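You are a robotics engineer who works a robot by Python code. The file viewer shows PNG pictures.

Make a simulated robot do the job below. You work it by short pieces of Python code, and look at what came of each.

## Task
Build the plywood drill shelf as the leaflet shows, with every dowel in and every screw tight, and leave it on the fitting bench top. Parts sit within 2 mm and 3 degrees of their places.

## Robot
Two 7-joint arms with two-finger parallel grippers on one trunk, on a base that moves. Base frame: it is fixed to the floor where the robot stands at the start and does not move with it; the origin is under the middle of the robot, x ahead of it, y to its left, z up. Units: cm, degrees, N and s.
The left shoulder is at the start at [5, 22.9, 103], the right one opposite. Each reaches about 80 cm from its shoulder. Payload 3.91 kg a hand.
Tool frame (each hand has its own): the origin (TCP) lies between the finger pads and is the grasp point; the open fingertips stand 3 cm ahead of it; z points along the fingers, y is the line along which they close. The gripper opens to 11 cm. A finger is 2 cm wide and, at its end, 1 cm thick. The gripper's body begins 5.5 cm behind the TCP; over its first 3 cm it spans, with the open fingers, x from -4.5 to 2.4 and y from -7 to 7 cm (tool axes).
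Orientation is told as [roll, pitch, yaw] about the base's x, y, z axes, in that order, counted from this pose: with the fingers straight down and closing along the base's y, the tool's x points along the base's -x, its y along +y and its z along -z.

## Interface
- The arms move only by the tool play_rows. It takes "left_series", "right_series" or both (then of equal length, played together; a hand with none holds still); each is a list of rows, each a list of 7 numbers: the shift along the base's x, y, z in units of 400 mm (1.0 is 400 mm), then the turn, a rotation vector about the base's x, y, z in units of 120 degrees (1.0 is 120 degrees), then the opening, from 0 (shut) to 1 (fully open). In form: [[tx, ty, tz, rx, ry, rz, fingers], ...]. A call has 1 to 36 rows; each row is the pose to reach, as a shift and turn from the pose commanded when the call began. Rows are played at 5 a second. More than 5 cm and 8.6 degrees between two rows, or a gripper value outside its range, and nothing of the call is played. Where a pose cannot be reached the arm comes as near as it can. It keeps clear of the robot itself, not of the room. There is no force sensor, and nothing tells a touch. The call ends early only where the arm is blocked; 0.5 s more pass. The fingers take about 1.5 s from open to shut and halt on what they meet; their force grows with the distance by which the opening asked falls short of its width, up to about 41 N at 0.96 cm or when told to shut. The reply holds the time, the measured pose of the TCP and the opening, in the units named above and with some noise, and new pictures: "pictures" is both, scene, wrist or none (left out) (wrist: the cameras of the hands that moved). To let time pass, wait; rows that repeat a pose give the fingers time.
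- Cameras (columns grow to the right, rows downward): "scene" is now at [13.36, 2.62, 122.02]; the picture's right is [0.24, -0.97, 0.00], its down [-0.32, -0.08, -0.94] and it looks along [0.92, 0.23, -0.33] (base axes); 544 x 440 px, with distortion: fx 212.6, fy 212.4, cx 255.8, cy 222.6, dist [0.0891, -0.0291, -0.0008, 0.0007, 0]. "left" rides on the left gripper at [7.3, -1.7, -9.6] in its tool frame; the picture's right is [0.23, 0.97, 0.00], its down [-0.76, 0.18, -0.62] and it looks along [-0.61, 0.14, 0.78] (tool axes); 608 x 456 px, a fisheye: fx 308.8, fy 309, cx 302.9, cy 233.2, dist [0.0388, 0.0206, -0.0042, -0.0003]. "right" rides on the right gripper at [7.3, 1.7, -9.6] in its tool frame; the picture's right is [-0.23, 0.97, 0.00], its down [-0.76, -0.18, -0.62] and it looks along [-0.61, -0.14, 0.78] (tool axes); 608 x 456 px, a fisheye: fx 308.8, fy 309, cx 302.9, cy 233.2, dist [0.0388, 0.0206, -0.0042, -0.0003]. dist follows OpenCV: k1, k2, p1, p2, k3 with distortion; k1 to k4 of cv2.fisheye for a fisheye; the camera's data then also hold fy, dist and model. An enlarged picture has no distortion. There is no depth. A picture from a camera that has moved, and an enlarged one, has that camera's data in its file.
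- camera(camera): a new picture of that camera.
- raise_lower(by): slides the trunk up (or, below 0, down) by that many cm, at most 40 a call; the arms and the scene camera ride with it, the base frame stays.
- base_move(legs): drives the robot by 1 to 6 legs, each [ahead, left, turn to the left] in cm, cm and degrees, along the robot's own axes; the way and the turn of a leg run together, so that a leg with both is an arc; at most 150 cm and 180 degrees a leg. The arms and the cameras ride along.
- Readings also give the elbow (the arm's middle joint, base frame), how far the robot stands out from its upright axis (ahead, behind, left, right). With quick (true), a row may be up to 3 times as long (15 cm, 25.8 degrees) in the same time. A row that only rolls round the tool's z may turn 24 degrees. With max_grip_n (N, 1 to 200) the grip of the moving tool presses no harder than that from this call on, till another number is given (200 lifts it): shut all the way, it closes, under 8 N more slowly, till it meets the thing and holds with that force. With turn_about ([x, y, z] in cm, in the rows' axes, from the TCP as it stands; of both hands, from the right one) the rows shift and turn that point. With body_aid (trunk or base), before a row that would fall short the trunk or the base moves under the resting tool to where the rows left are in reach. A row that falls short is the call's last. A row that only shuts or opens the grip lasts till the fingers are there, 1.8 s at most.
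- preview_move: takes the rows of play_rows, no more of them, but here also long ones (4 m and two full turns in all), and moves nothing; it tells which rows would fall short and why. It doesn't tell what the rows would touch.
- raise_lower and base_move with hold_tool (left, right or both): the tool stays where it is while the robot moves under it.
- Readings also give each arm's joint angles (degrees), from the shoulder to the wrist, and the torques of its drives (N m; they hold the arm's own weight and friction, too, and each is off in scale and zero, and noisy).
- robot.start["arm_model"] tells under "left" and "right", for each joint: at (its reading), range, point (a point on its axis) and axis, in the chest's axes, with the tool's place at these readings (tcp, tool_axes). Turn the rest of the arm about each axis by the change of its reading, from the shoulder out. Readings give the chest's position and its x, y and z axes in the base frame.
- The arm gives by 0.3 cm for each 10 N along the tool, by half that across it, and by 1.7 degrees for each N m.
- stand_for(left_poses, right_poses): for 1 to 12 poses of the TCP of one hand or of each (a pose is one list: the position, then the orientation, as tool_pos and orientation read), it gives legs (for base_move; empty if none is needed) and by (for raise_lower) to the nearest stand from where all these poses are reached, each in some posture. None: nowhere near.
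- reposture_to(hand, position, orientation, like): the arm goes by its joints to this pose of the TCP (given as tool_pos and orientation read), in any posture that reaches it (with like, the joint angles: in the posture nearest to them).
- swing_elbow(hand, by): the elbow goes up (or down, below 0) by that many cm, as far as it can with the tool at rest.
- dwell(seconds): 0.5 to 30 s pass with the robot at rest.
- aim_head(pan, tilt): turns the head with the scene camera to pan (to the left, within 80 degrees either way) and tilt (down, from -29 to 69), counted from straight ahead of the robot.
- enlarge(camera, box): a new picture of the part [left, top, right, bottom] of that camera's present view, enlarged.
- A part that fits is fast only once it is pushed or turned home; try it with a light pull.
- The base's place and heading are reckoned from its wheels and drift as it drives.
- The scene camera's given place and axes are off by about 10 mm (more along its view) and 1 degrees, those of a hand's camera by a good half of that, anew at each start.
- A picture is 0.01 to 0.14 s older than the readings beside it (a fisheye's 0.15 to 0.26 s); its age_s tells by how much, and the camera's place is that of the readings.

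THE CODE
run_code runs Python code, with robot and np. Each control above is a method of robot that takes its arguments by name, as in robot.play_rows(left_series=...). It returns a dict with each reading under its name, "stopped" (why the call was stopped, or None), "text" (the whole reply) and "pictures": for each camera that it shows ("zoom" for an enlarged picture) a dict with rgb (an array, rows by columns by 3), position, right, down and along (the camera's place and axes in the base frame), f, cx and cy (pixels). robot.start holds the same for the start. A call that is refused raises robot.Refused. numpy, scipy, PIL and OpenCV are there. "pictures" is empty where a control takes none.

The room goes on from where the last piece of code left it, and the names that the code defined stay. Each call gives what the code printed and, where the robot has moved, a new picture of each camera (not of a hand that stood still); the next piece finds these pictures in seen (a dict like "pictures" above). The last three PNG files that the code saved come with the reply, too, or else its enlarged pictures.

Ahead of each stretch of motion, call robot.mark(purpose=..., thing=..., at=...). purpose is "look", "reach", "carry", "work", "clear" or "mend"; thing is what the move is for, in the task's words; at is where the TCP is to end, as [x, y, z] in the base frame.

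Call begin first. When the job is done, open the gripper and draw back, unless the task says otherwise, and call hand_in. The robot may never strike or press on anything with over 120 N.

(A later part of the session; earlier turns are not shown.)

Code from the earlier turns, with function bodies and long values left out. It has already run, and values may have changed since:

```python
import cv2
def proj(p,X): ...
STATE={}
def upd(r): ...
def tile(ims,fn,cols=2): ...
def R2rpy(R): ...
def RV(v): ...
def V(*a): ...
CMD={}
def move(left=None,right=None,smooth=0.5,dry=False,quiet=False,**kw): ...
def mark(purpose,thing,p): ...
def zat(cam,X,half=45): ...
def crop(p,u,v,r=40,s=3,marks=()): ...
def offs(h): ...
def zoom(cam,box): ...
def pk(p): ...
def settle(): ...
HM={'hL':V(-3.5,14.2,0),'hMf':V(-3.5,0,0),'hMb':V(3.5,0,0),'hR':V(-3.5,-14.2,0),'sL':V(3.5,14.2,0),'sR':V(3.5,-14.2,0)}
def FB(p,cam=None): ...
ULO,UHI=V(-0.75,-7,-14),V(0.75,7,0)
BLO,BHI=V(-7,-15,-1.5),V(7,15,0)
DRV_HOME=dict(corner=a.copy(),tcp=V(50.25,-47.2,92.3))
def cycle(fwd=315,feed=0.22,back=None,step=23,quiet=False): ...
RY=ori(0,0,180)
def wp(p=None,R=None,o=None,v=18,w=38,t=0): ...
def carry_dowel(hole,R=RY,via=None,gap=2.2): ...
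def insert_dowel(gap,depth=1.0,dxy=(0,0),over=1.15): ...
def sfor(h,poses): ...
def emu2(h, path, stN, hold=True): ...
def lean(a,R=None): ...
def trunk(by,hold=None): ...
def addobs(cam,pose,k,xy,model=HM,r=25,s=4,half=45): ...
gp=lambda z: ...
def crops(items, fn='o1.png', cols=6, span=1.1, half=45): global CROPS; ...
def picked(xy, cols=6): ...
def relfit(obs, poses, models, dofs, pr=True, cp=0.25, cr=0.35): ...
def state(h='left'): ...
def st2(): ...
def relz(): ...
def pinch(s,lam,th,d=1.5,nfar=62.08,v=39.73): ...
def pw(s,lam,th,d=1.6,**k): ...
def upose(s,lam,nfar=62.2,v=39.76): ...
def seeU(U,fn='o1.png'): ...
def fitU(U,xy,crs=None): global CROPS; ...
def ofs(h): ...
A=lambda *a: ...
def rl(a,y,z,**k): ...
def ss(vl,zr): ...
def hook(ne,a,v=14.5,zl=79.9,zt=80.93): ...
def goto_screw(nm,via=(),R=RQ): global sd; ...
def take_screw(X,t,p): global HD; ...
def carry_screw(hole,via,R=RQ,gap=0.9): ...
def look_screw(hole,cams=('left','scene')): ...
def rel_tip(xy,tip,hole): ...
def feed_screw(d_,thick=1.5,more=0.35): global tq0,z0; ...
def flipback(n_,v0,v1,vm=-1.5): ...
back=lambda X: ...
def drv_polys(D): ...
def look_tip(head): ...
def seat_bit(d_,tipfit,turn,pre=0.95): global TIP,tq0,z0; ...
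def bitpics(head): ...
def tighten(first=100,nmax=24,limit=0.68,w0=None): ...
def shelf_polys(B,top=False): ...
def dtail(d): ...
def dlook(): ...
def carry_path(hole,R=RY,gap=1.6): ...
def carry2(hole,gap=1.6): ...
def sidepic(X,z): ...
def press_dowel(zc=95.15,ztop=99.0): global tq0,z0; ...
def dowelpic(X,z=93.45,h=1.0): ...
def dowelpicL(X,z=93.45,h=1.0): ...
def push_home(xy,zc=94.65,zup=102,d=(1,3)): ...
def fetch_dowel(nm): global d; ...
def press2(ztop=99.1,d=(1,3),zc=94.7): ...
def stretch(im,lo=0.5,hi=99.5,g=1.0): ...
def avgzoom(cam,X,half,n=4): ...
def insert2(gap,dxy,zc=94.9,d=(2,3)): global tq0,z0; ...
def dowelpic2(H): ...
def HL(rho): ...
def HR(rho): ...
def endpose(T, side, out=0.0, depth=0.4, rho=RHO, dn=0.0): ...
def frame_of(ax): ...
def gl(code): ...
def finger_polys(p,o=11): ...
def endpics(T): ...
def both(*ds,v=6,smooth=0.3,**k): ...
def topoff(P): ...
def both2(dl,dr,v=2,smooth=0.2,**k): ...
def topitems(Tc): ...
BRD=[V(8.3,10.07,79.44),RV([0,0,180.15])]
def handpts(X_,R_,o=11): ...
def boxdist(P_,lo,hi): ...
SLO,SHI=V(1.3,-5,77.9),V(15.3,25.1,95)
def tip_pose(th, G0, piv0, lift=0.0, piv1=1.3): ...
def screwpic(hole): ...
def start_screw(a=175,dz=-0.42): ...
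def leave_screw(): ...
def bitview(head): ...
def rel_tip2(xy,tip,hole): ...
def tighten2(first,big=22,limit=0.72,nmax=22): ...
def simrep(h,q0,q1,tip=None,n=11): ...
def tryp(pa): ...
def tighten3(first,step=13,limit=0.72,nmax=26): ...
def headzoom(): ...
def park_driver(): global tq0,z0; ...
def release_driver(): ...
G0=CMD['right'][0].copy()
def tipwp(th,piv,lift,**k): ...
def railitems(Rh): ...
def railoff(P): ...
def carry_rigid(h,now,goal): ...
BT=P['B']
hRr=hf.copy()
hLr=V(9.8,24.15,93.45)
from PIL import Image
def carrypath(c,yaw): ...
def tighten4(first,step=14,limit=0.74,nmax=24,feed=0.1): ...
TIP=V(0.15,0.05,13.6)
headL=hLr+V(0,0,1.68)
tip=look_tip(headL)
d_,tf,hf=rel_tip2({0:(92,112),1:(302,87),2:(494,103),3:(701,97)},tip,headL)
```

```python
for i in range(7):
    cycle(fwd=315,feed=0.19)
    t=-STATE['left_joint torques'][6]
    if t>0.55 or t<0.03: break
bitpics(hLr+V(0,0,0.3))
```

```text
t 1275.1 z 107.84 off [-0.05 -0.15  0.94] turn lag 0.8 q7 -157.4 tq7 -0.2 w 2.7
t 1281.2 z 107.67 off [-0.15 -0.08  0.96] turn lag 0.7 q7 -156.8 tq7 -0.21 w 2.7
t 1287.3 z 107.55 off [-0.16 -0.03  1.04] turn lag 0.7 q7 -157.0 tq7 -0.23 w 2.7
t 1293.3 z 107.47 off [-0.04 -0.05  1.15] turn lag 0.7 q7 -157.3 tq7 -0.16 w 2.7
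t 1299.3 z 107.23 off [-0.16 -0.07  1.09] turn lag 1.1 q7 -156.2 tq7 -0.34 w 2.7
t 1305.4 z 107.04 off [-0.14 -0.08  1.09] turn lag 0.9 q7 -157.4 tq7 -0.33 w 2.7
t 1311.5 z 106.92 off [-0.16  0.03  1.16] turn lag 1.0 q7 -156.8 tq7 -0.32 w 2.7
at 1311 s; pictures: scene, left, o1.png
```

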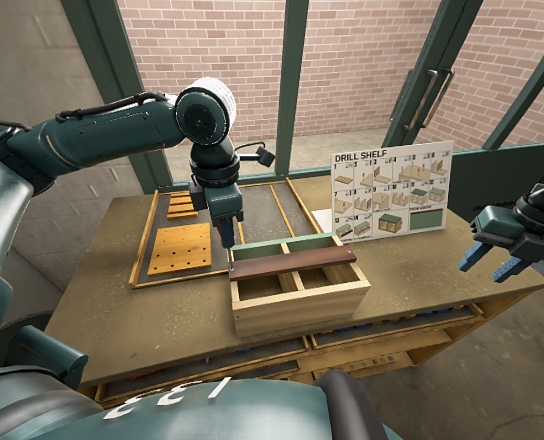

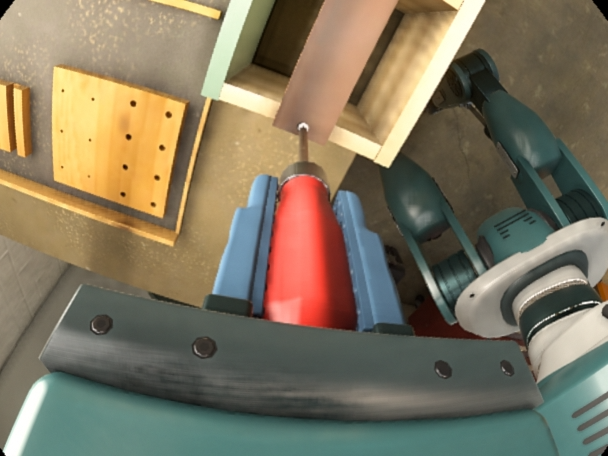

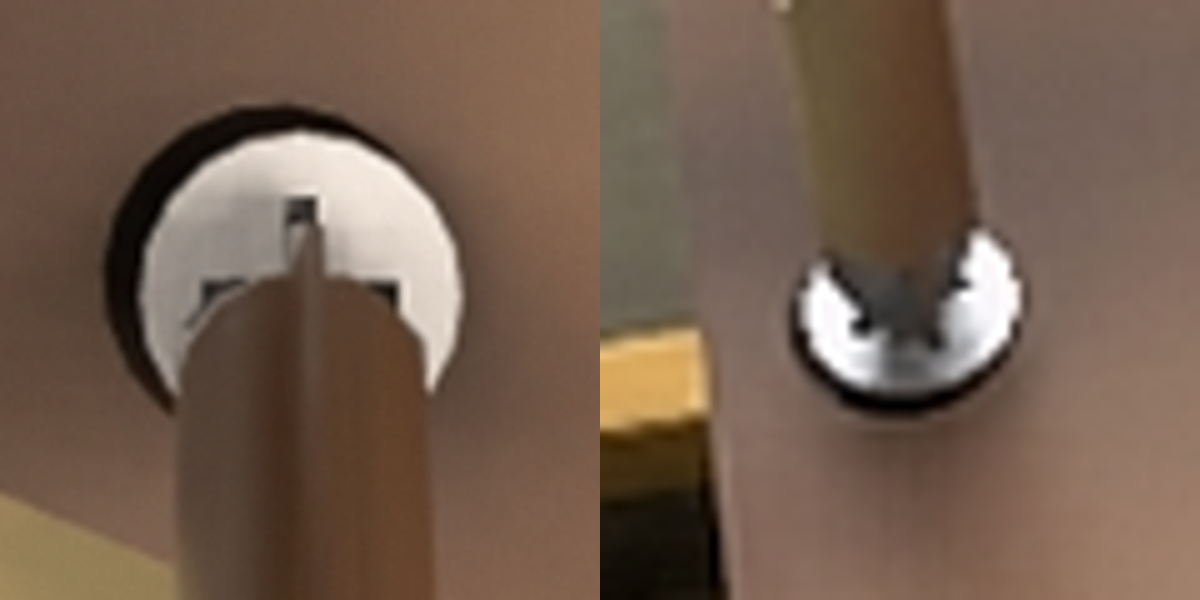

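```python
cycle(fwd=207,feed=0.2)
bitpics(hLr+V(0,0,0.15))
```

```text
t 1316.5 z 106.85 off [-0.15 -0.1   1.3 ] turn lag 1.1 q7 -49.3 tq7 -0.31 w 2.7
at 1316 s; pictures: scene, left, o1.png
```

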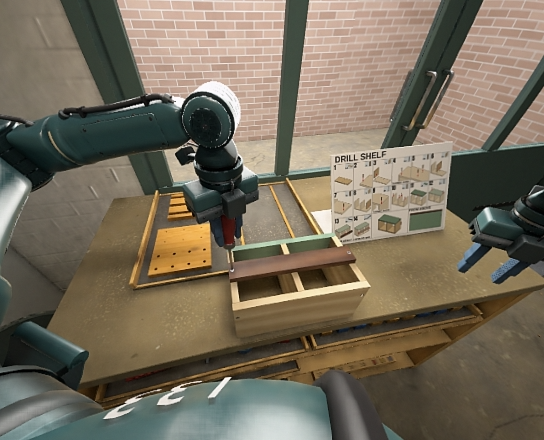

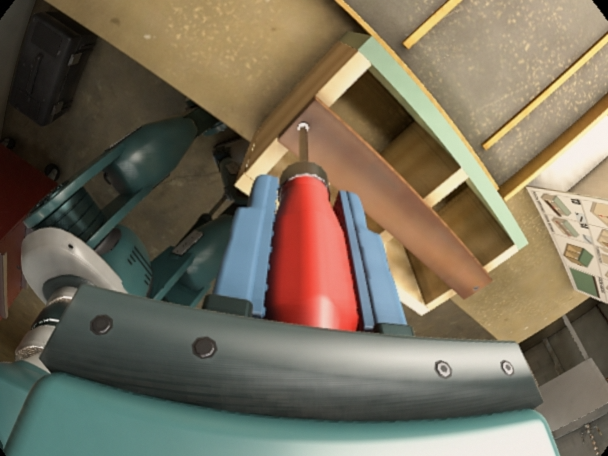

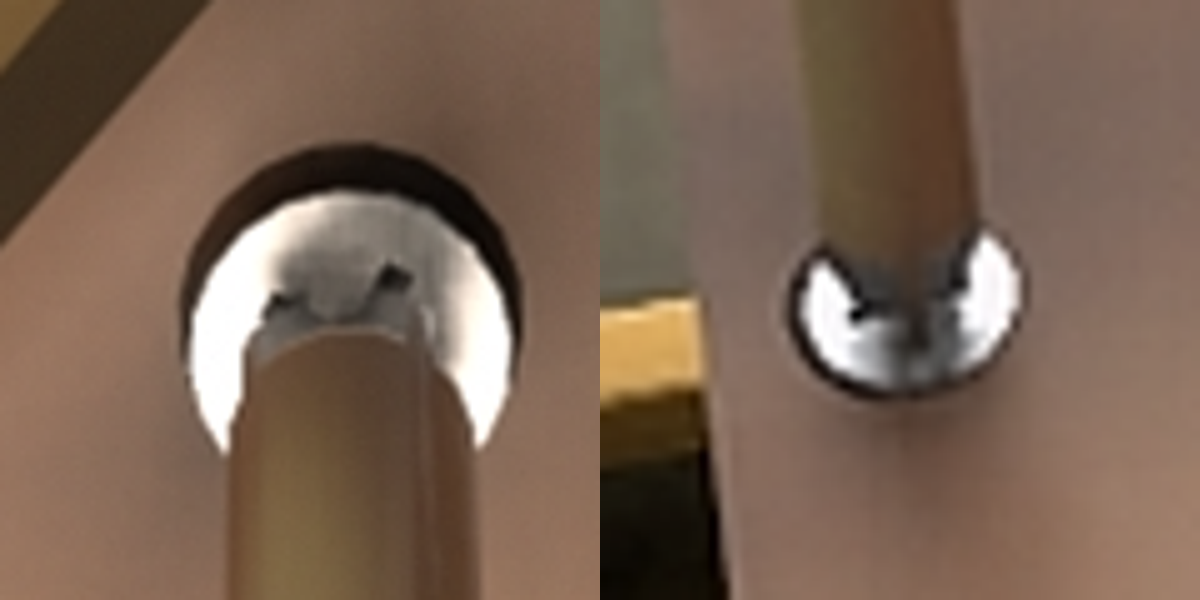

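```python
def tighten5(step=8,limit=0.74,nmax=24):
    for i in range(nmax):
        t=-STATE['left_joint torques'][6]; w=STATE['left_width']; q7=STATE['left_joint angles'][6]
        if t>=limit: print('TIGHT',t); return True
        if t<0.15 and i>0: print('SLIP',t); return False
        if w>2.78: print('WIDTH',t,w); return False
        st=step if t<0.5 else 3.5
        if q7-st>-163: cycle(fwd=st,feed=0.005,back=0,step=23)
        else: cycle(fwd=st+5,feed=0.004,back=161,step=23)
    return False
cycle(fwd=69,feed=0.05,back=0)
ok=tighten5()
bitpics(hLr)
```

```text
t 1317.5 z 106.82 off [-0.01 -0.01  1.32] turn lag 1.2 q7 -118.3 tq7 -0.38 w 2.7
t 1318.1 z 106.80 off [-0.07 -0.14  1.3 ] turn lag 0.8 q7 -126.1 tq7 -0.42 w 2.7
t 1318.8 z 106.86 off [-0.15 -0.13  1.36] turn lag 0.9 q7 -134.2 tq7 -0.31 w 2.7
t 1319.4 z 106.82 off [-0.06 -0.09  1.33] turn lag 1.4 q7 -141.6 tq7 -0.49 w 2.7
t 1320.0 z 106.87 off [-0.06 -0.09  1.38] turn lag 1.0 q7 -150.0 tq7 -0.25 w 2.7
t 1320.7 z 106.85 off [-0.14 -0.13  1.38] turn lag 0.9 q7 -158.0 tq7 -0.3 w 2.7
t 1322.8 z 106.87 off [-0.16 -0.05  1.39] turn lag 0.4 q7 -11.2 tq7 0.04 w 2.7
SLIP -0.04
at 1323 s; pictures: scene, left, o1.png
```

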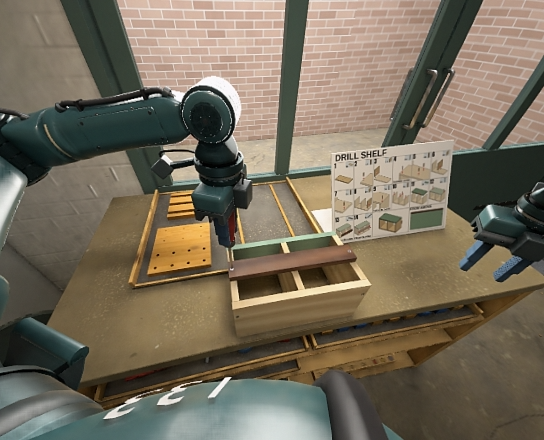

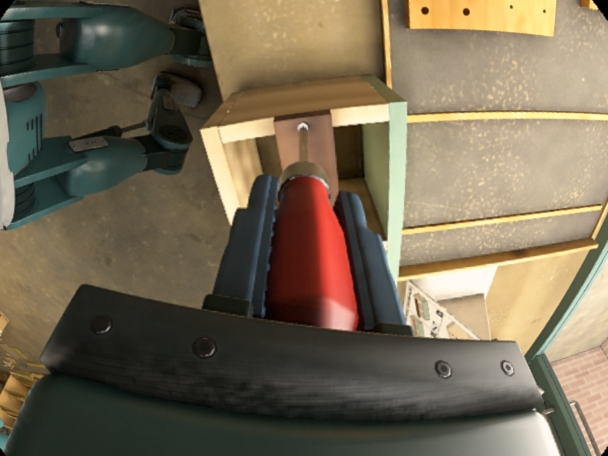

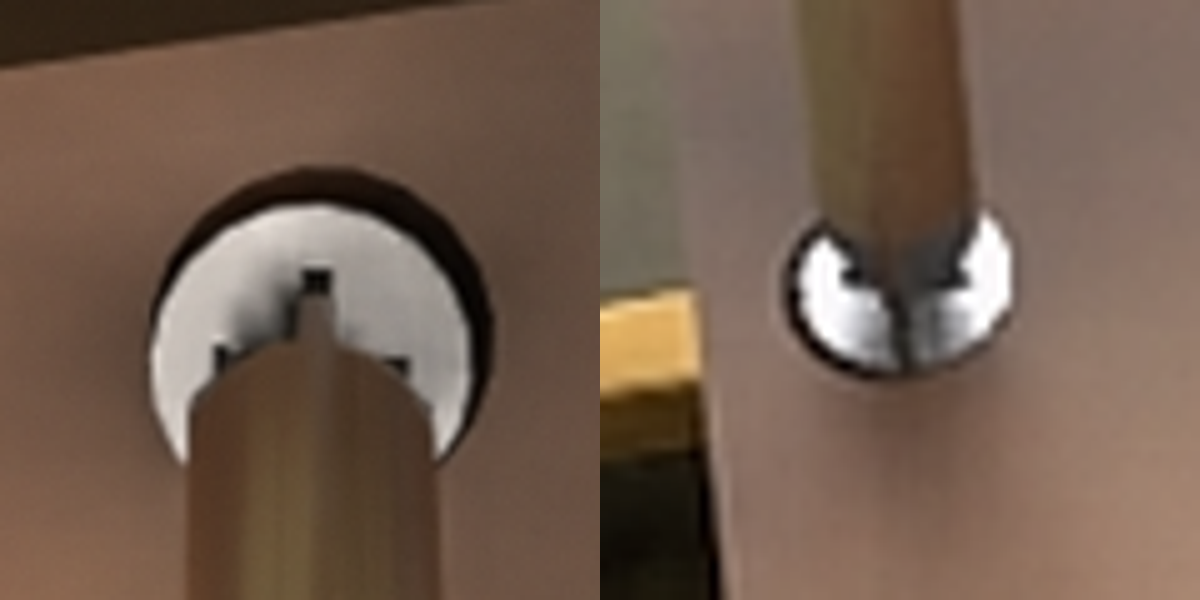

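```python
cycle(fwd=8,feed=0.005,back=0)
ok=tighten5()
bitpics(hLr)
```

```text
t 1323.3 z 106.82 off [-0.13 -0.1   1.35] turn lag 1.0 q7 -18.8 tq7 -0.31 w 2.7
t 1323.8 z 106.81 off [-0.15 -0.14  1.34] turn lag 1.3 q7 -26.4 tq7 -0.36 w 2.7
t 1324.4 z 106.78 off [-0.12 -0.11  1.32] turn lag 1.2 q7 -34.2 tq7 -0.39 w 2.7
t 1325.0 z 106.79 off [-0.17 -0.04  1.34] turn lag 1.2 q7 -42.0 tq7 -0.43 w 2.7
t 1325.5 z 106.78 off [-0.08 -0.1   1.33] turn lag 1.2 q7 -50.1 tq7 -0.41 w 2.7
t 1326.1 z 106.77 off [-0.1  -0.08  1.33] turn lag 1.0 q7 -58.2 tq7 -0.37 w 2.7
t 1326.7 z 106.70 off [-0.12 -0.08  1.26] turn lag 1.2 q7 -65.9 tq7 -0.47 w 2.7
t 1327.5 z 106.73 off [-0.14 -0.05  1.29] turn lag 1.1 q7 -73.9 tq7 -0.35 w 2.7
t 1328.1 z 106.75 off [-0.19 -0.13  1.32] turn lag 1.2 q7 -81.7 tq7 -0.46 w 2.7
t 1328.6 z 106.79 off [-0.01 -0.03  1.36] turn lag 1.2 q7 -90.0 tq7 -0.38 w 2.7
t 1329.2 z 106.76 off [-0.1  -0.04  1.34] turn lag 1.0 q7 -97.9 tq7 -0.41 w 2.7
t 1329.9 z 106.78 off [-0.14 -0.06  1.36] turn lag 1.2 q7 -105.7 tq7 -0.36 w 2.7
t 1330.5 z 106.72 off [-0.11 -0.05  1.31] turn lag 1.2 q7 -113.7 tq7 -0.36 w 2.7
t 1331.0 z 106.82 off [-0.07 -0.06  1.42] turn lag 1.1 q7 -122.2 tq7 -0.29 w 2.7
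t 1331.5 z 106.81 off [-0.05 -0.06  1.41] turn lag 1.3 q7 -129.8 tq7 -0.5 w 2.7
t 1331.9 z 106.76 off [-0.11 -0.09  1.37] turn lag 1.3 q7 -133.3 tq7 -0.4 w 2.7
t 1332.4 z 106.80 off [-0.07 -0.04  1.41] turn lag 1.0 q7 -141.6 tq7 -0.42 w 2.7
t 1332.9 z 106.74 off [-0.12 -0.08  1.36] turn lag 1.4 q7 -149.2 tq7 -0.4 w 2.7
t 1333.4 z 106.80 off [-0.02 -0.11  1.42] turn lag 1.3 q7 -157.2 tq7 -0.54 w 2.7
t 1333.9 z 106.72 off [-0.07 -0.1   1.35] turn lag 1.7 q7 -160.5 tq7 -0.63 w 2.7
t 1335.9 z 106.76 off [-0.19 -0.02  1.38] turn lag 0.1 q7 -9.9 tq7 0.01 w 2.7
SLIP -0.01
at 1336 s; pictures: scene, o1.png
```

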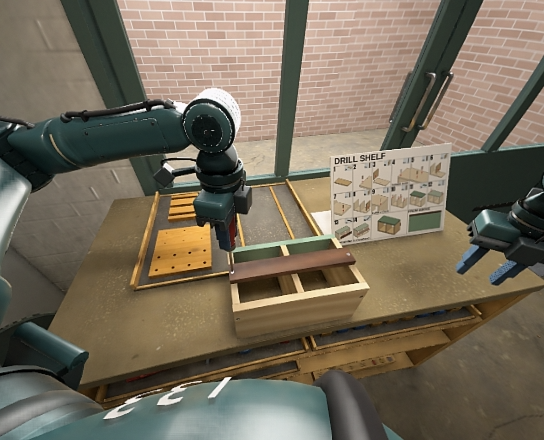

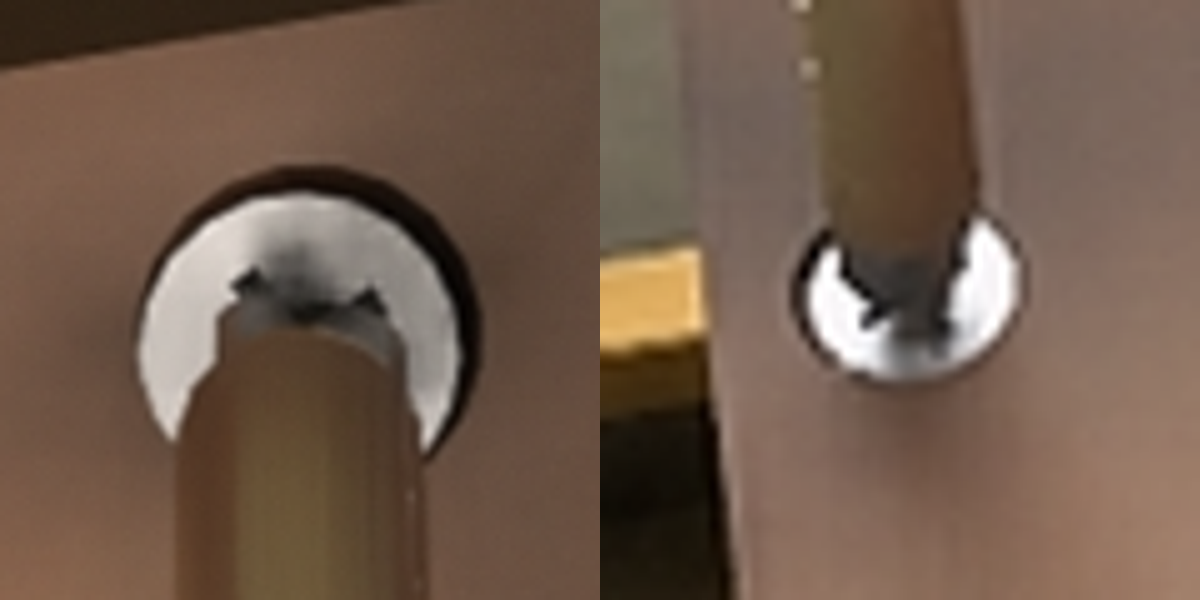

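```python
for i in range(9):
    t=-STATE['left_joint torques'][6]
    if t>=0.77 or STATE['left_width']>2.8: break
    cycle(fwd=4 if t<0.5 else 3,feed=0.005,back=0)
bitpics(hLr)
```

```text
t 1336.4 z 106.77 off [-0.18 -0.02  1.4 ] turn lag 0.1 q7 -13.8 tq7 0.02 w 2.7
t 1336.8 z 106.73 off [-0.1  -0.06  1.37] turn lag 0.5 q7 -17.5 tq7 0.04 w 2.7
t 1337.4 z 106.73 off [-0.13  0.07  1.38] turn lag 1.2 q7 -20.7 tq7 -0.54 w 2.7
t 1337.9 z 106.76 off [-0.07  0.05  1.41] turn lag 1.8 q7 -23.1 tq7 -0.65 w 2.7
t 1338.3 z 106.72 off [-0.08  0.    1.37] turn lag 1.9 q7 -26.1 tq7 -0.77 w 2.7
at 1338 s; pictures: scene, left, o1.png
```

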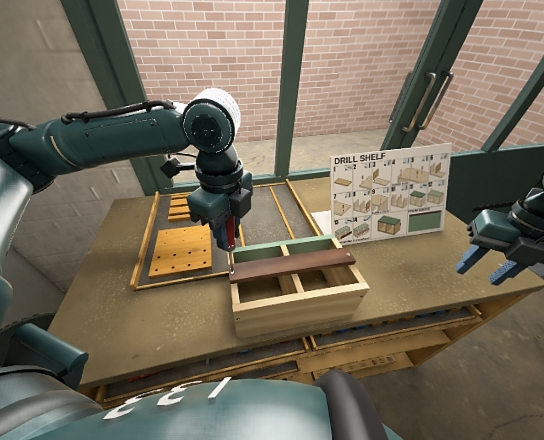

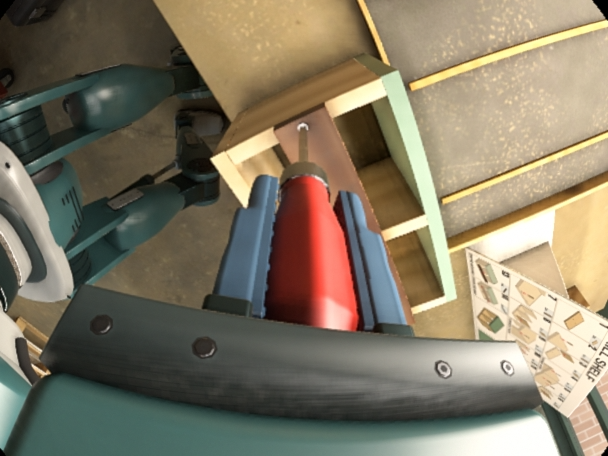

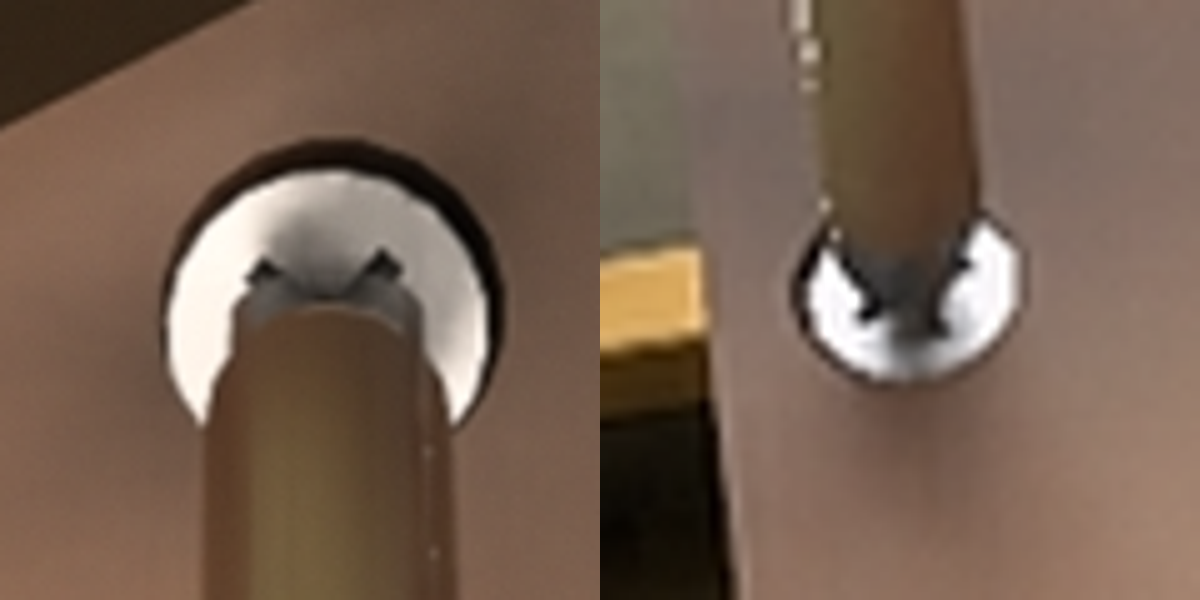

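```python
cycle(fwd=3,feed=0.005,back=0)
bitpics(hLr)
print(DRV_HOME, BT, BRD)
```

```text
t 1338.7 z 106.76 off [-0.01  0.05  1.42] turn lag 2.0 q7 -28.9 tq7 -0.65 w 2.7
{'corner': array([ 46.59, -42.22,  84.93]), 'tcp': array([ 50.25, -47.2 ,  92.3 ]), 'hole': array([ 50.1 , -47.45,  84.93])} [array([ 2.82, 10.14, 85.02]), array([[-0.  ,  0.01,  1.  ],
       [ 0.  , -1.  ,  0.01],
       [ 1.  ,  0.  ,  0.  ]])] [array([ 8.3 , 10.07, 79.44]), array([[-1.,  0.,  0.],
       [-0., -1.,  0.],
       [ 0.,  0.,  1.]])]
at 1339 s; pictures: scene, o1.png
```

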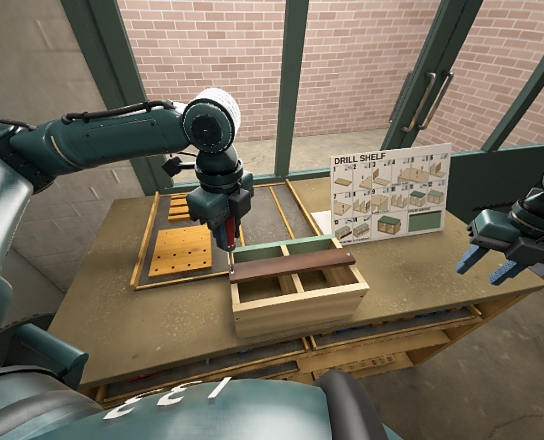

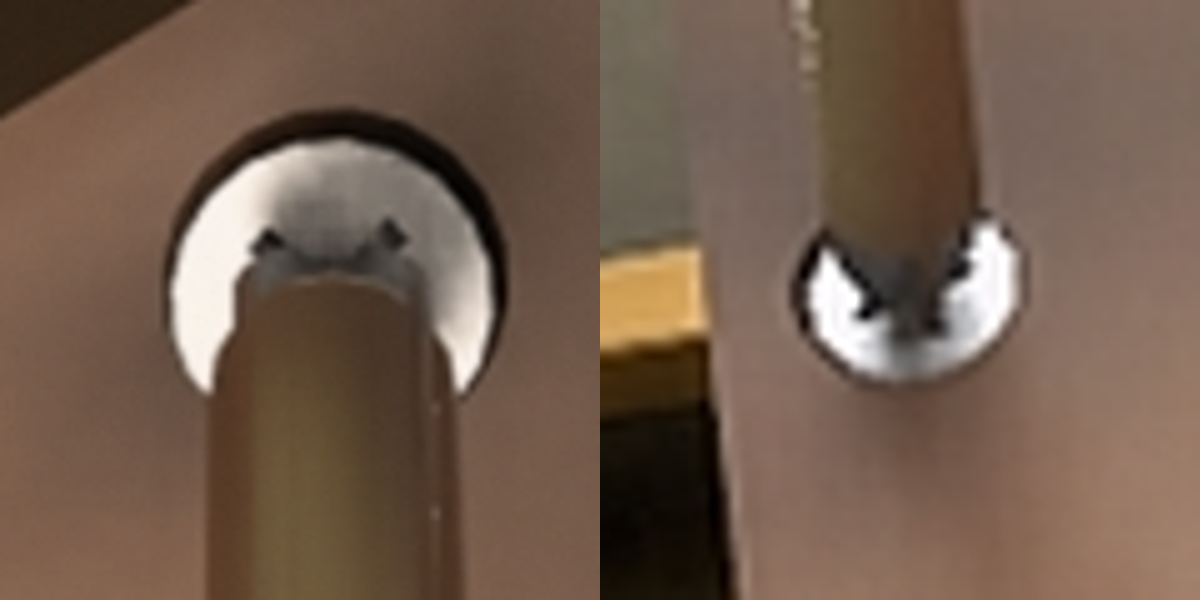

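```python
def tavg(n=4):
    ts=[];ls=[]
    for i in range(n):
        r=upd(robot.camera(camera='left')) if 'left_joint torques' in robot.camera(camera='left') else None
        if r is None: return None
        ts.append(-STATE['left_joint torques'][6]); ls.append(offs('left')[1][2])
    return np.round(ts,2),np.round(ls,1)
print(robot.camera(camera='left').keys())
print(tavg())
```

```text
dict_keys(['stopped', 'text', 'taken', 'pictures'])
None
at 1339 s; pictures: none, as the robot has not moved
```

```python
cycle(fwd=3,feed=0.005,back=0)
settle(); print(STATE['left_joint torques'][6],offs('left')[1].round(1),STATE['left_width'])
bitpics(hLr)
```

```text
t 1339.3 z 106.74 off [-0.06 -0.    1.4 ] turn lag 1.8 q7 -32.3 tq7 -0.9 w 2.7
-0.8 [-0.  -0.2  1.7] 2.7
at 1340 s; pictures: scene, left, o1.png
```

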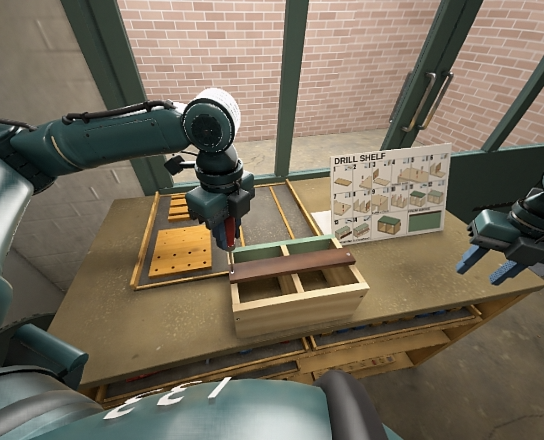

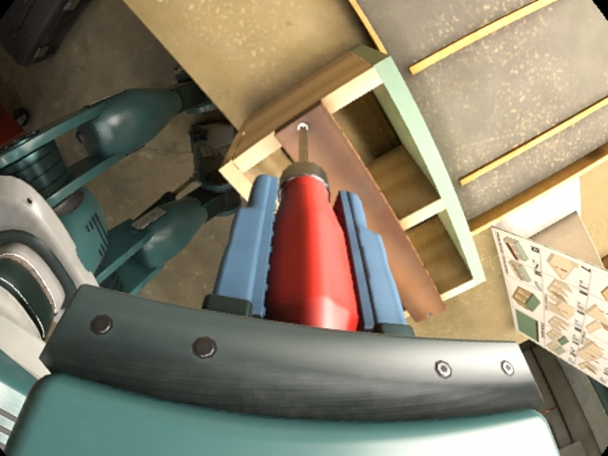

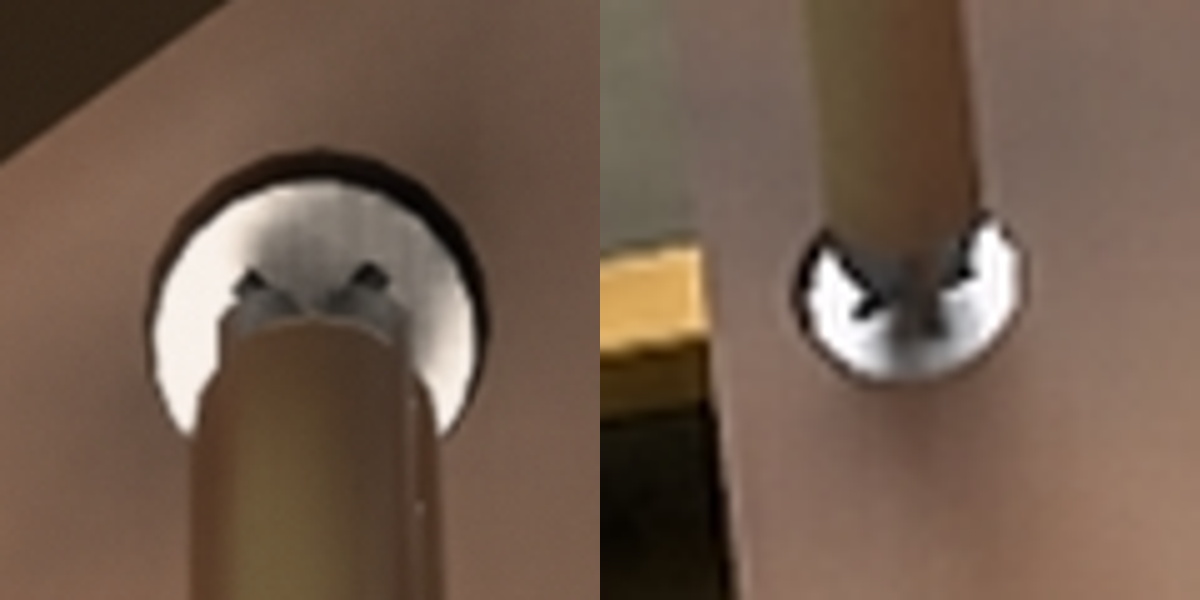

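```python
b=zat('scene',hRr,14); q=FB(b)
# top view of the right head
def topview(p,X,r=0.7,n=500):
    q=FB(p); g=np.linspace(r,-r,n); A,Bv=np.meshgrid(g,g,indexing='ij'); P=np.stack([X[0]+A.ravel(),X[1]+Bv.ravel(),np.full(n*n,X[2])],1)
    uv=proj(q,P).astype(np.float32); return Image.fromarray(cv2.remap(p['rgb'],uv[:,0].reshape(n,n),uv[:,1].reshape(n,n),cv2.INTER_CUBIC))
tile([stretch(topview(b,hRr+V(0,0,0.1)))],'a1.png')
print(R2rpy(CMD['left'][1]))
```

```text
[   0.     0.  -140.1]
at 1340 s; pictures: a1.png
```

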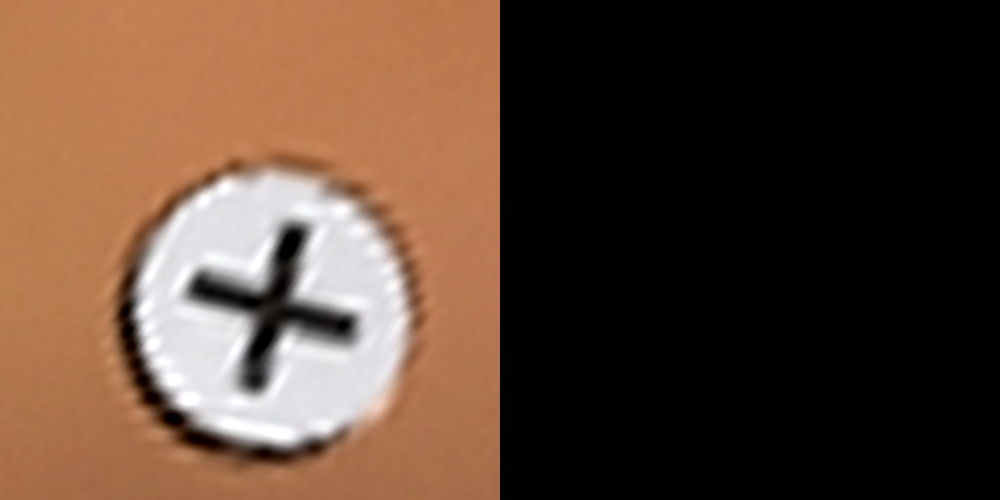

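```python
c=CMD['left']; headR2=V(9.8,-4.4,93.5)
Rv=RV([0,0,16])@RY
pa=[wp(c[0]+V(0,0,1.0),RV([0,0,3])@c[1],v=4),wp(c[0]+V(0,0,3.8),v=8),wp(V(9.8,18,109.6),v=18),wp(V(9.8,0,109.4),Rv,v=20),wp(headR2+V(0,0,1.0)-Rv@TIP,v=8)]
print(tryp(pa))
mark('mend','right rail screw',headR2+V(0,0,14.2))
move(left=pa)
tip=look_tip(headR2); bitview(headR2); print(tip)
b=zat('scene',hLr,14); tile([stretch(topview(b,hLr+V(0,0,0.1))),stretch(crop(b,*proj(FB(b),hLr)[0],100,2.5 if False else 3))],'a1.png')
```

```text
(15, 'every row is in reach')
left cmd [  9.65  -4.53 107.74] [   0.    0. -164.] | off [-0.2  -0.01 -0.16] [ 0.02 -0.11 -0.07] [ 0.15 -0.03  0.16] [0.1  0.03 0.18] | w 2.7 
   q [95.1, -3.6, -81.5, 57.7, 90.0, -99.8, -69.6] tq [18.43, 0.17, 4.6, 0.7, -0.03, 0.03, 0.08] elbow [ 10.  25. 122.]
[ 9.75 -4.4  94.43]
at 1343 s; pictures: scene, left, o1.png, o2.png, a1.png
```

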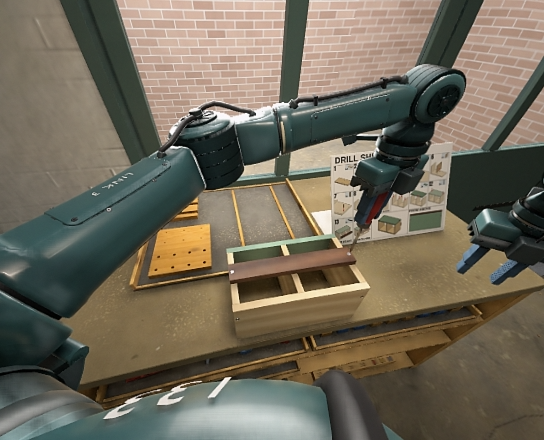

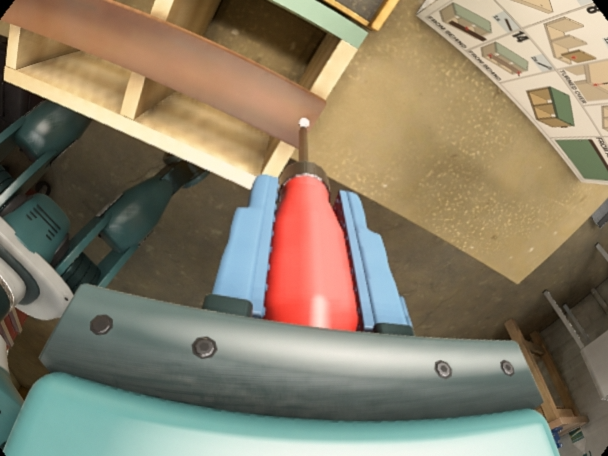

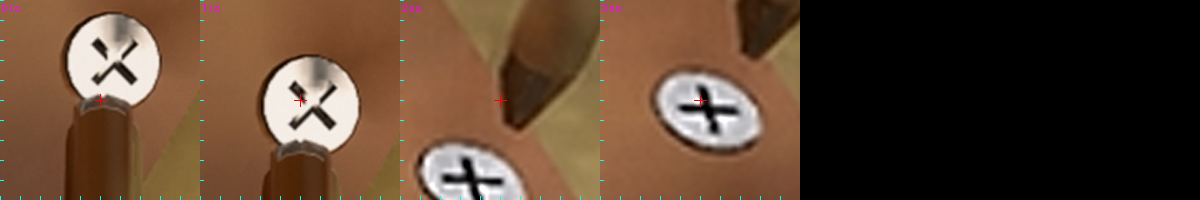

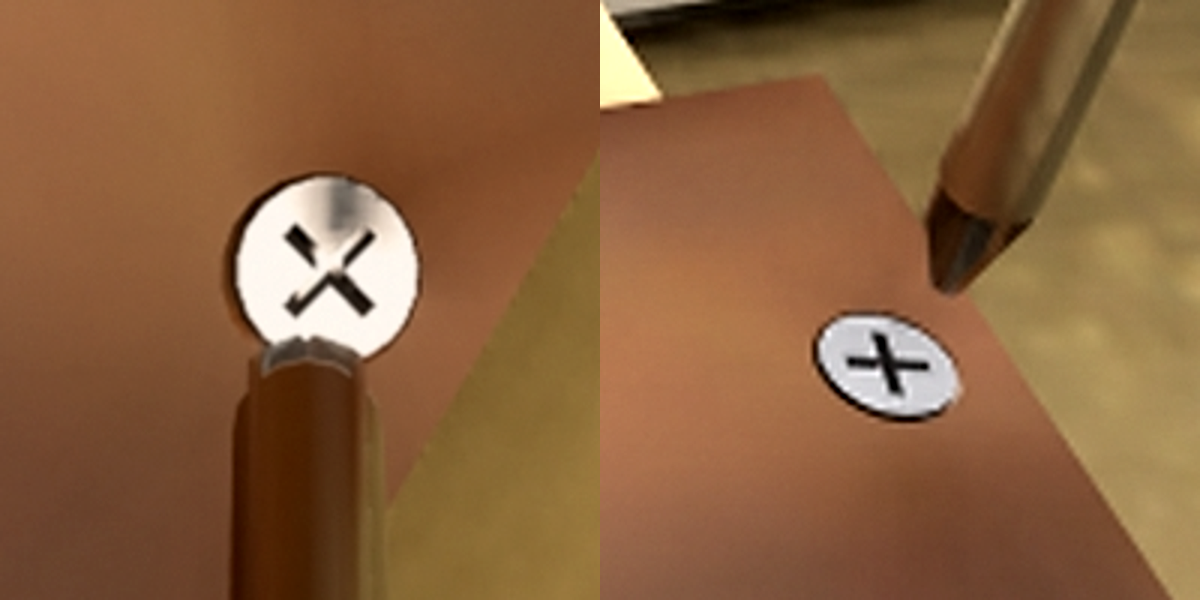

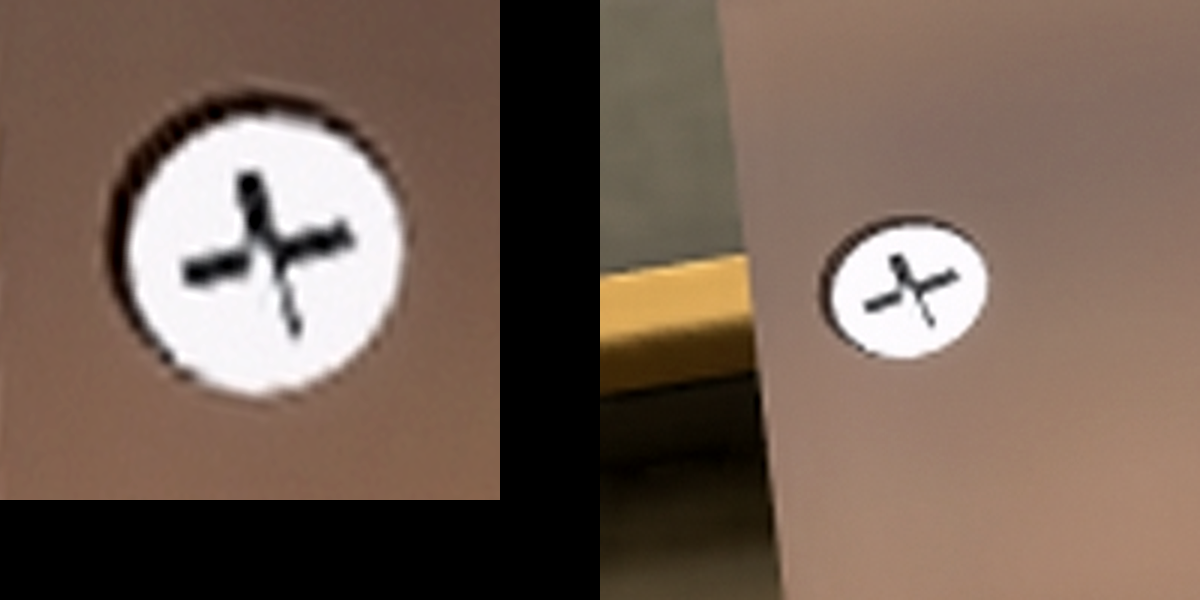

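```python
d_,tf,hf=rel_tip2({0:(102,111),1:(311,105),2:(515,130),3:(709,109)},tip,headR2); print(tf,hf)
if abs(d_[0])<0.35 and abs(d_[1])<0.35 and -1.3<d_[2]<-0.4:
    seat_bit(d_,tf,0,pre=1.65); bitpics(hf)
```

```text
tip [ 9.6  -4.51 94.18] [0. 0. 0.]
hole [ 9.78 -4.51 93.37] [0. 0. 0.]
{'left': array([ 0.  ,  0.  , -0.01, -0.01,  0.  , -0.  ]), 'scene': array([-0.  , -0.  ,  0.01, -0.  , -0.01, -0.  ])}
[('lo', (0.1, 0.1)), ('lo', (-0.1, -0.1)), ('so', (-0.1, 0.0)), ('so', (0.1, -0.0))]
hole minus tip [ 0.18  0.   -0.82]
[ 9.6  -4.51 94.18] [ 9.78 -4.51 93.37]
TIP [ 0.01 -0.02 13.49]
F [  1.   -3.2 -26.5] M [-0.19  0.3  -0.01] hand down 0.98 off [-0.21  0.02  1.41] [-0.  -0.3  0.2] w 2.7
q7 -69.6
at 1346 s; pictures: scene, left, o1.png
```

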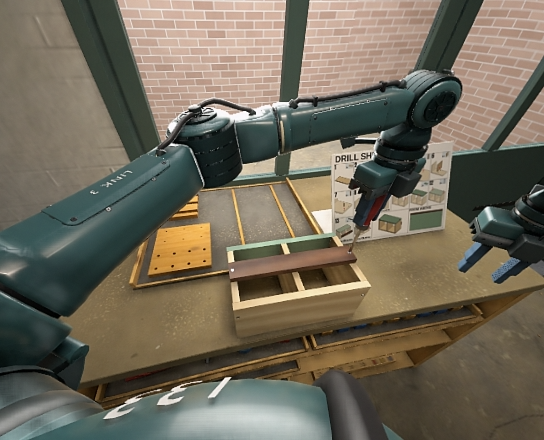

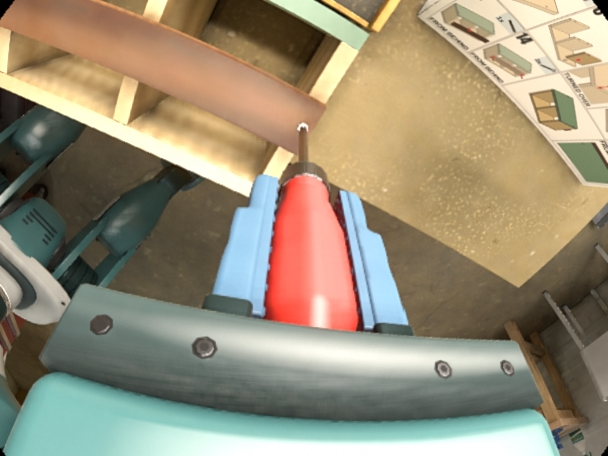

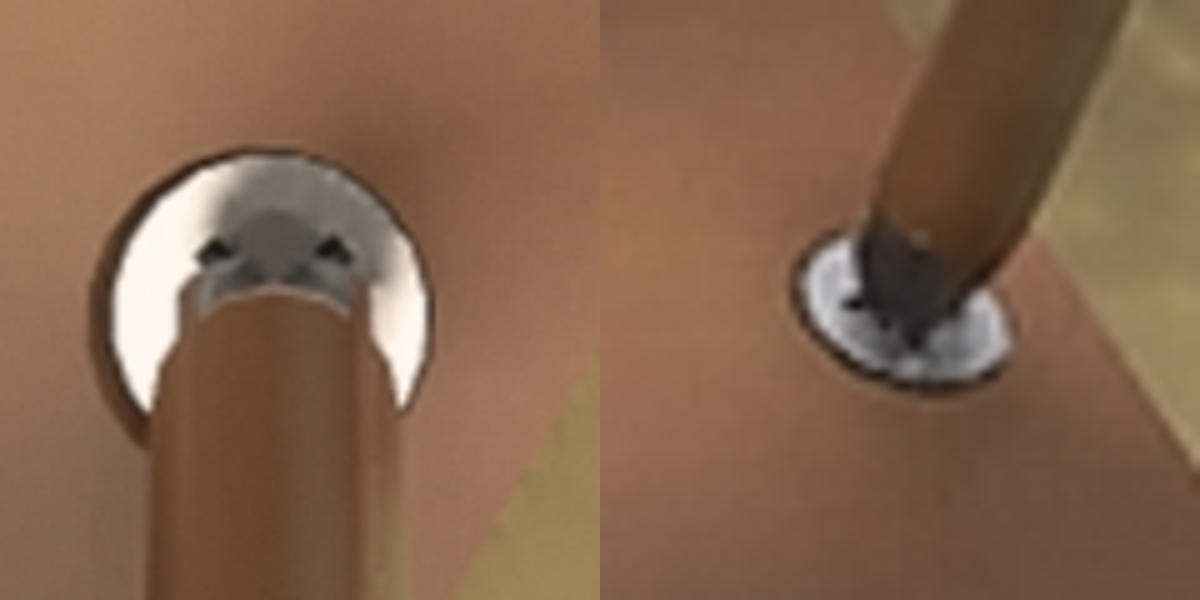

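```python
mark('work','right rail screw',CMD['left'][0]+V(0,0,1.4))
for i in range(10):
    t=-STATE['left_joint torques'][6]; lag=offs('left')[1][2]
    if (t>=0.78 and lag>1.5) or STATE['left_width']>2.8 or lag>2.4: break
    cycle(fwd=4 if t<0.5 else 3,feed=0.005,back=0)
settle(); print(STATE['left_joint torques'][6],offs('left')[1].round(1),STATE['left_width'])
bitpics(hf)
```

```text
t 1346.1 z 106.74 off [-0.27  0.15  1.47] turn lag 0.5 q7 -72.9 tq7 -0.12 w 2.7
t 1346.8 z 106.73 off [-0.21 -0.01  1.46] turn lag 1.5 q7 -76.4 tq7 -0.78 w 2.7
t 1347.4 z 106.73 off [-0.1   0.02  1.46] turn lag 1.5 q7 -79.1 tq7 -0.98 w 2.75
-0.64 [-0.2 -0.3  1.8] 2.74
at 1348 s; pictures: scene, left, o1.png
```

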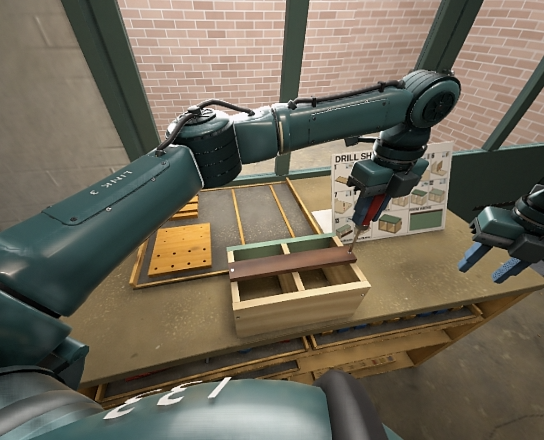

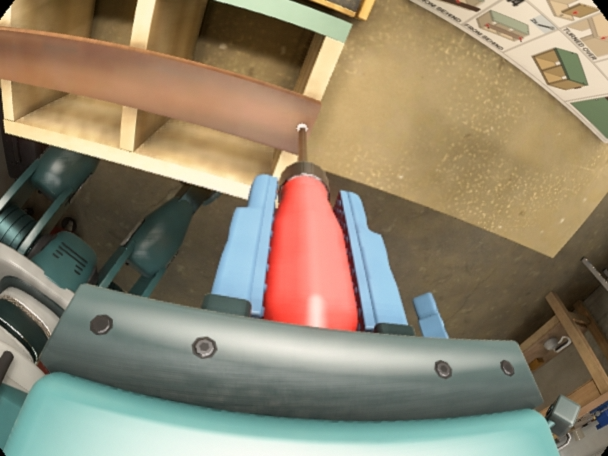

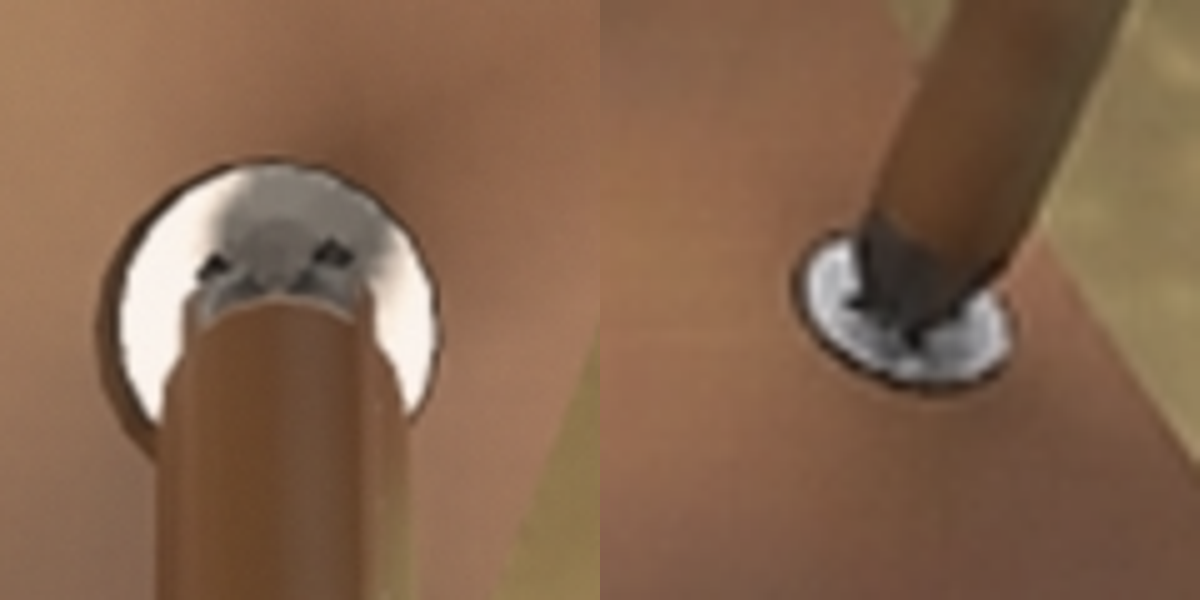

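```python
z=zoom('scene',[328,195,452,248]); Image.fromarray(z['rgb']).resize((1400,int(1400*z['rgb'].shape[0]/z['rgb'].shape[1])),Image.BICUBIC).save('a1.png')
print(G0, BLO,BHI,ULO,UHI,SLO,SHI); print(HM)
```

```text
[ 6.5   9.93 86.47] [ -7.  -15.   -1.5] [ 7. 15.  0.] [ -0.75  -7.   -14.  ] [0.75 7.   0.  ] [ 1.3 -5.  77.9] [15.3 25.1 95. ]
{'hL': array([-3.5 , 14.25,  0.  ]), 'hMf': array([-3.5,  0. ,  0. ]), 'hMb': array([3.5, 0. , 0. ]), 'hR': array([ -3.5 , -14.25,   0.  ]), 'sL': array([ 3.5 , 14.25,  0.  ]), 'sR': array([  3.5 , -14.25,   0.  ]), 'cFL': array([ -7., -15.,   0.]), 'cBL': array([  7., -15.,   0.]), 'cFR': array([-7. , 13.5,  0. ]), 'cBR': array([ 7. , 13.5,  0. ]), 'tMf': array([-3.5,  0. ,  2. ]), 'tMb': array([3.5, 0. , 2. ]), 'tR': array([ -3.5 , -14.25,   2.  ]), 's1h': array([-3.5 , 14.25, 14.  ]), 's1p': array([ 3.5 , 14.25, 14.  ]), 'dh': array([-3.5,  0. , 14. ]), 'dp': array([ 3.5,  0. , 14. ]), 'uL': array([ 3.5 , 14.25, -1.5 ]), 'uR': array([  3.5 , -14.25,  -1.5 ]), 'uFL': array([-7. , 15. , -1.5]), 'uFR': array([ -7. , -15. ,  -1.5]), 'uBL': array([ 7. , 15. , -1.5]), 'uBR': array([  7. , -15. ,  -1.5]), 'uRh': array([  3.5 , -14.25,  -3.1 ]), 's2h': array([ -3.5 , -14.25,  14.  ]), 's2p': array([  3.5 , -14.25,  14.  ]), 'tB2': array([  7., -15.,  14.]), 'tF2': array([ -7., -15.,  14.]), 'tB1': array([ 7., 15., 14.]), 'tF1': array([-7., 15., 14.]), 'bF2': array([ -7. , -15. ,  -1.5]), 'bB2': array([  7. , -15. ,  -1.5]), 'rp1': array([ 7.  , 14.25,  7.  ]), 'rp2': array([  7.  , -14.25,   7.  ]), 't1': array([-3.5 , 14.25, 14.88]), 't2': array([ 3.5,  0. , 14.8]), 't3': array([-3.5 ,  0.  , 14.85]), 't4': array([ -3.5 , -14.25,  14.8 ]), 'bB1': array([ 7. , 15. , -1.5]), 'bF1': array([-7. , 15. , -1.5]), 'tBd1': array([ 7.  ,  0.75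, 14.  ]), 'tBd2': array([ 7.  , -0.75, 14.  ]), 'tFd1': array([-7.  ,  0.75, 14.  ]), 'tFd2': array([-7.  , -0.75, 14.  ]), 'tB1i': array([ 7. , 13.5, 14. ]), 'tB2i': array([  7. , -13.5,  14. ]), 'tF1i': array([-7. , 13.5, 14. ]), 'tF2i': array([ -7. , -13.5,  14. ]), 'cF2': array([ -7. , -13.5,   0. ]), 'cFd2': array([-7.  , -0.75,  0.  ]), 'cFd1': array([-7.  ,  0.75,  0.  ]), 'cF1': array([-7. , 13.5,  0. ]), 'cB2': array([  7. , -13.5,   0. ]), 'cB1': array([ 7. , 13.5,  0. ]), 'TsL': array([  3.5 , -14.25,  15.5 ]), 'TsR': array([ 3.5 , 14.25, 15.5 ]), 'TBL': array([  7. , -15. ,  15.5]), 'TBR': array([ 7. , 15. , 15.5]), 'TFL': array([ -7. , -15. ,  15.5]), 'TFR': array([-7. , 15. , 15.5]), 'dBa': array([7.  , 0.75, 7.  ]), 'dBb': array([ 7.  , -0.75,  7.  ]), 'xB2': array([  7. , -15. ,  -1.5]), 'xB1': array([ 7. , 15. , -1.5]), 'uS2': array([  3.5 , -14.25,  -1.5 ]), 'uS1': array([ 3.5 , 14.25, -1.5 ])}
at 1348 s; pictures: a1.png
```

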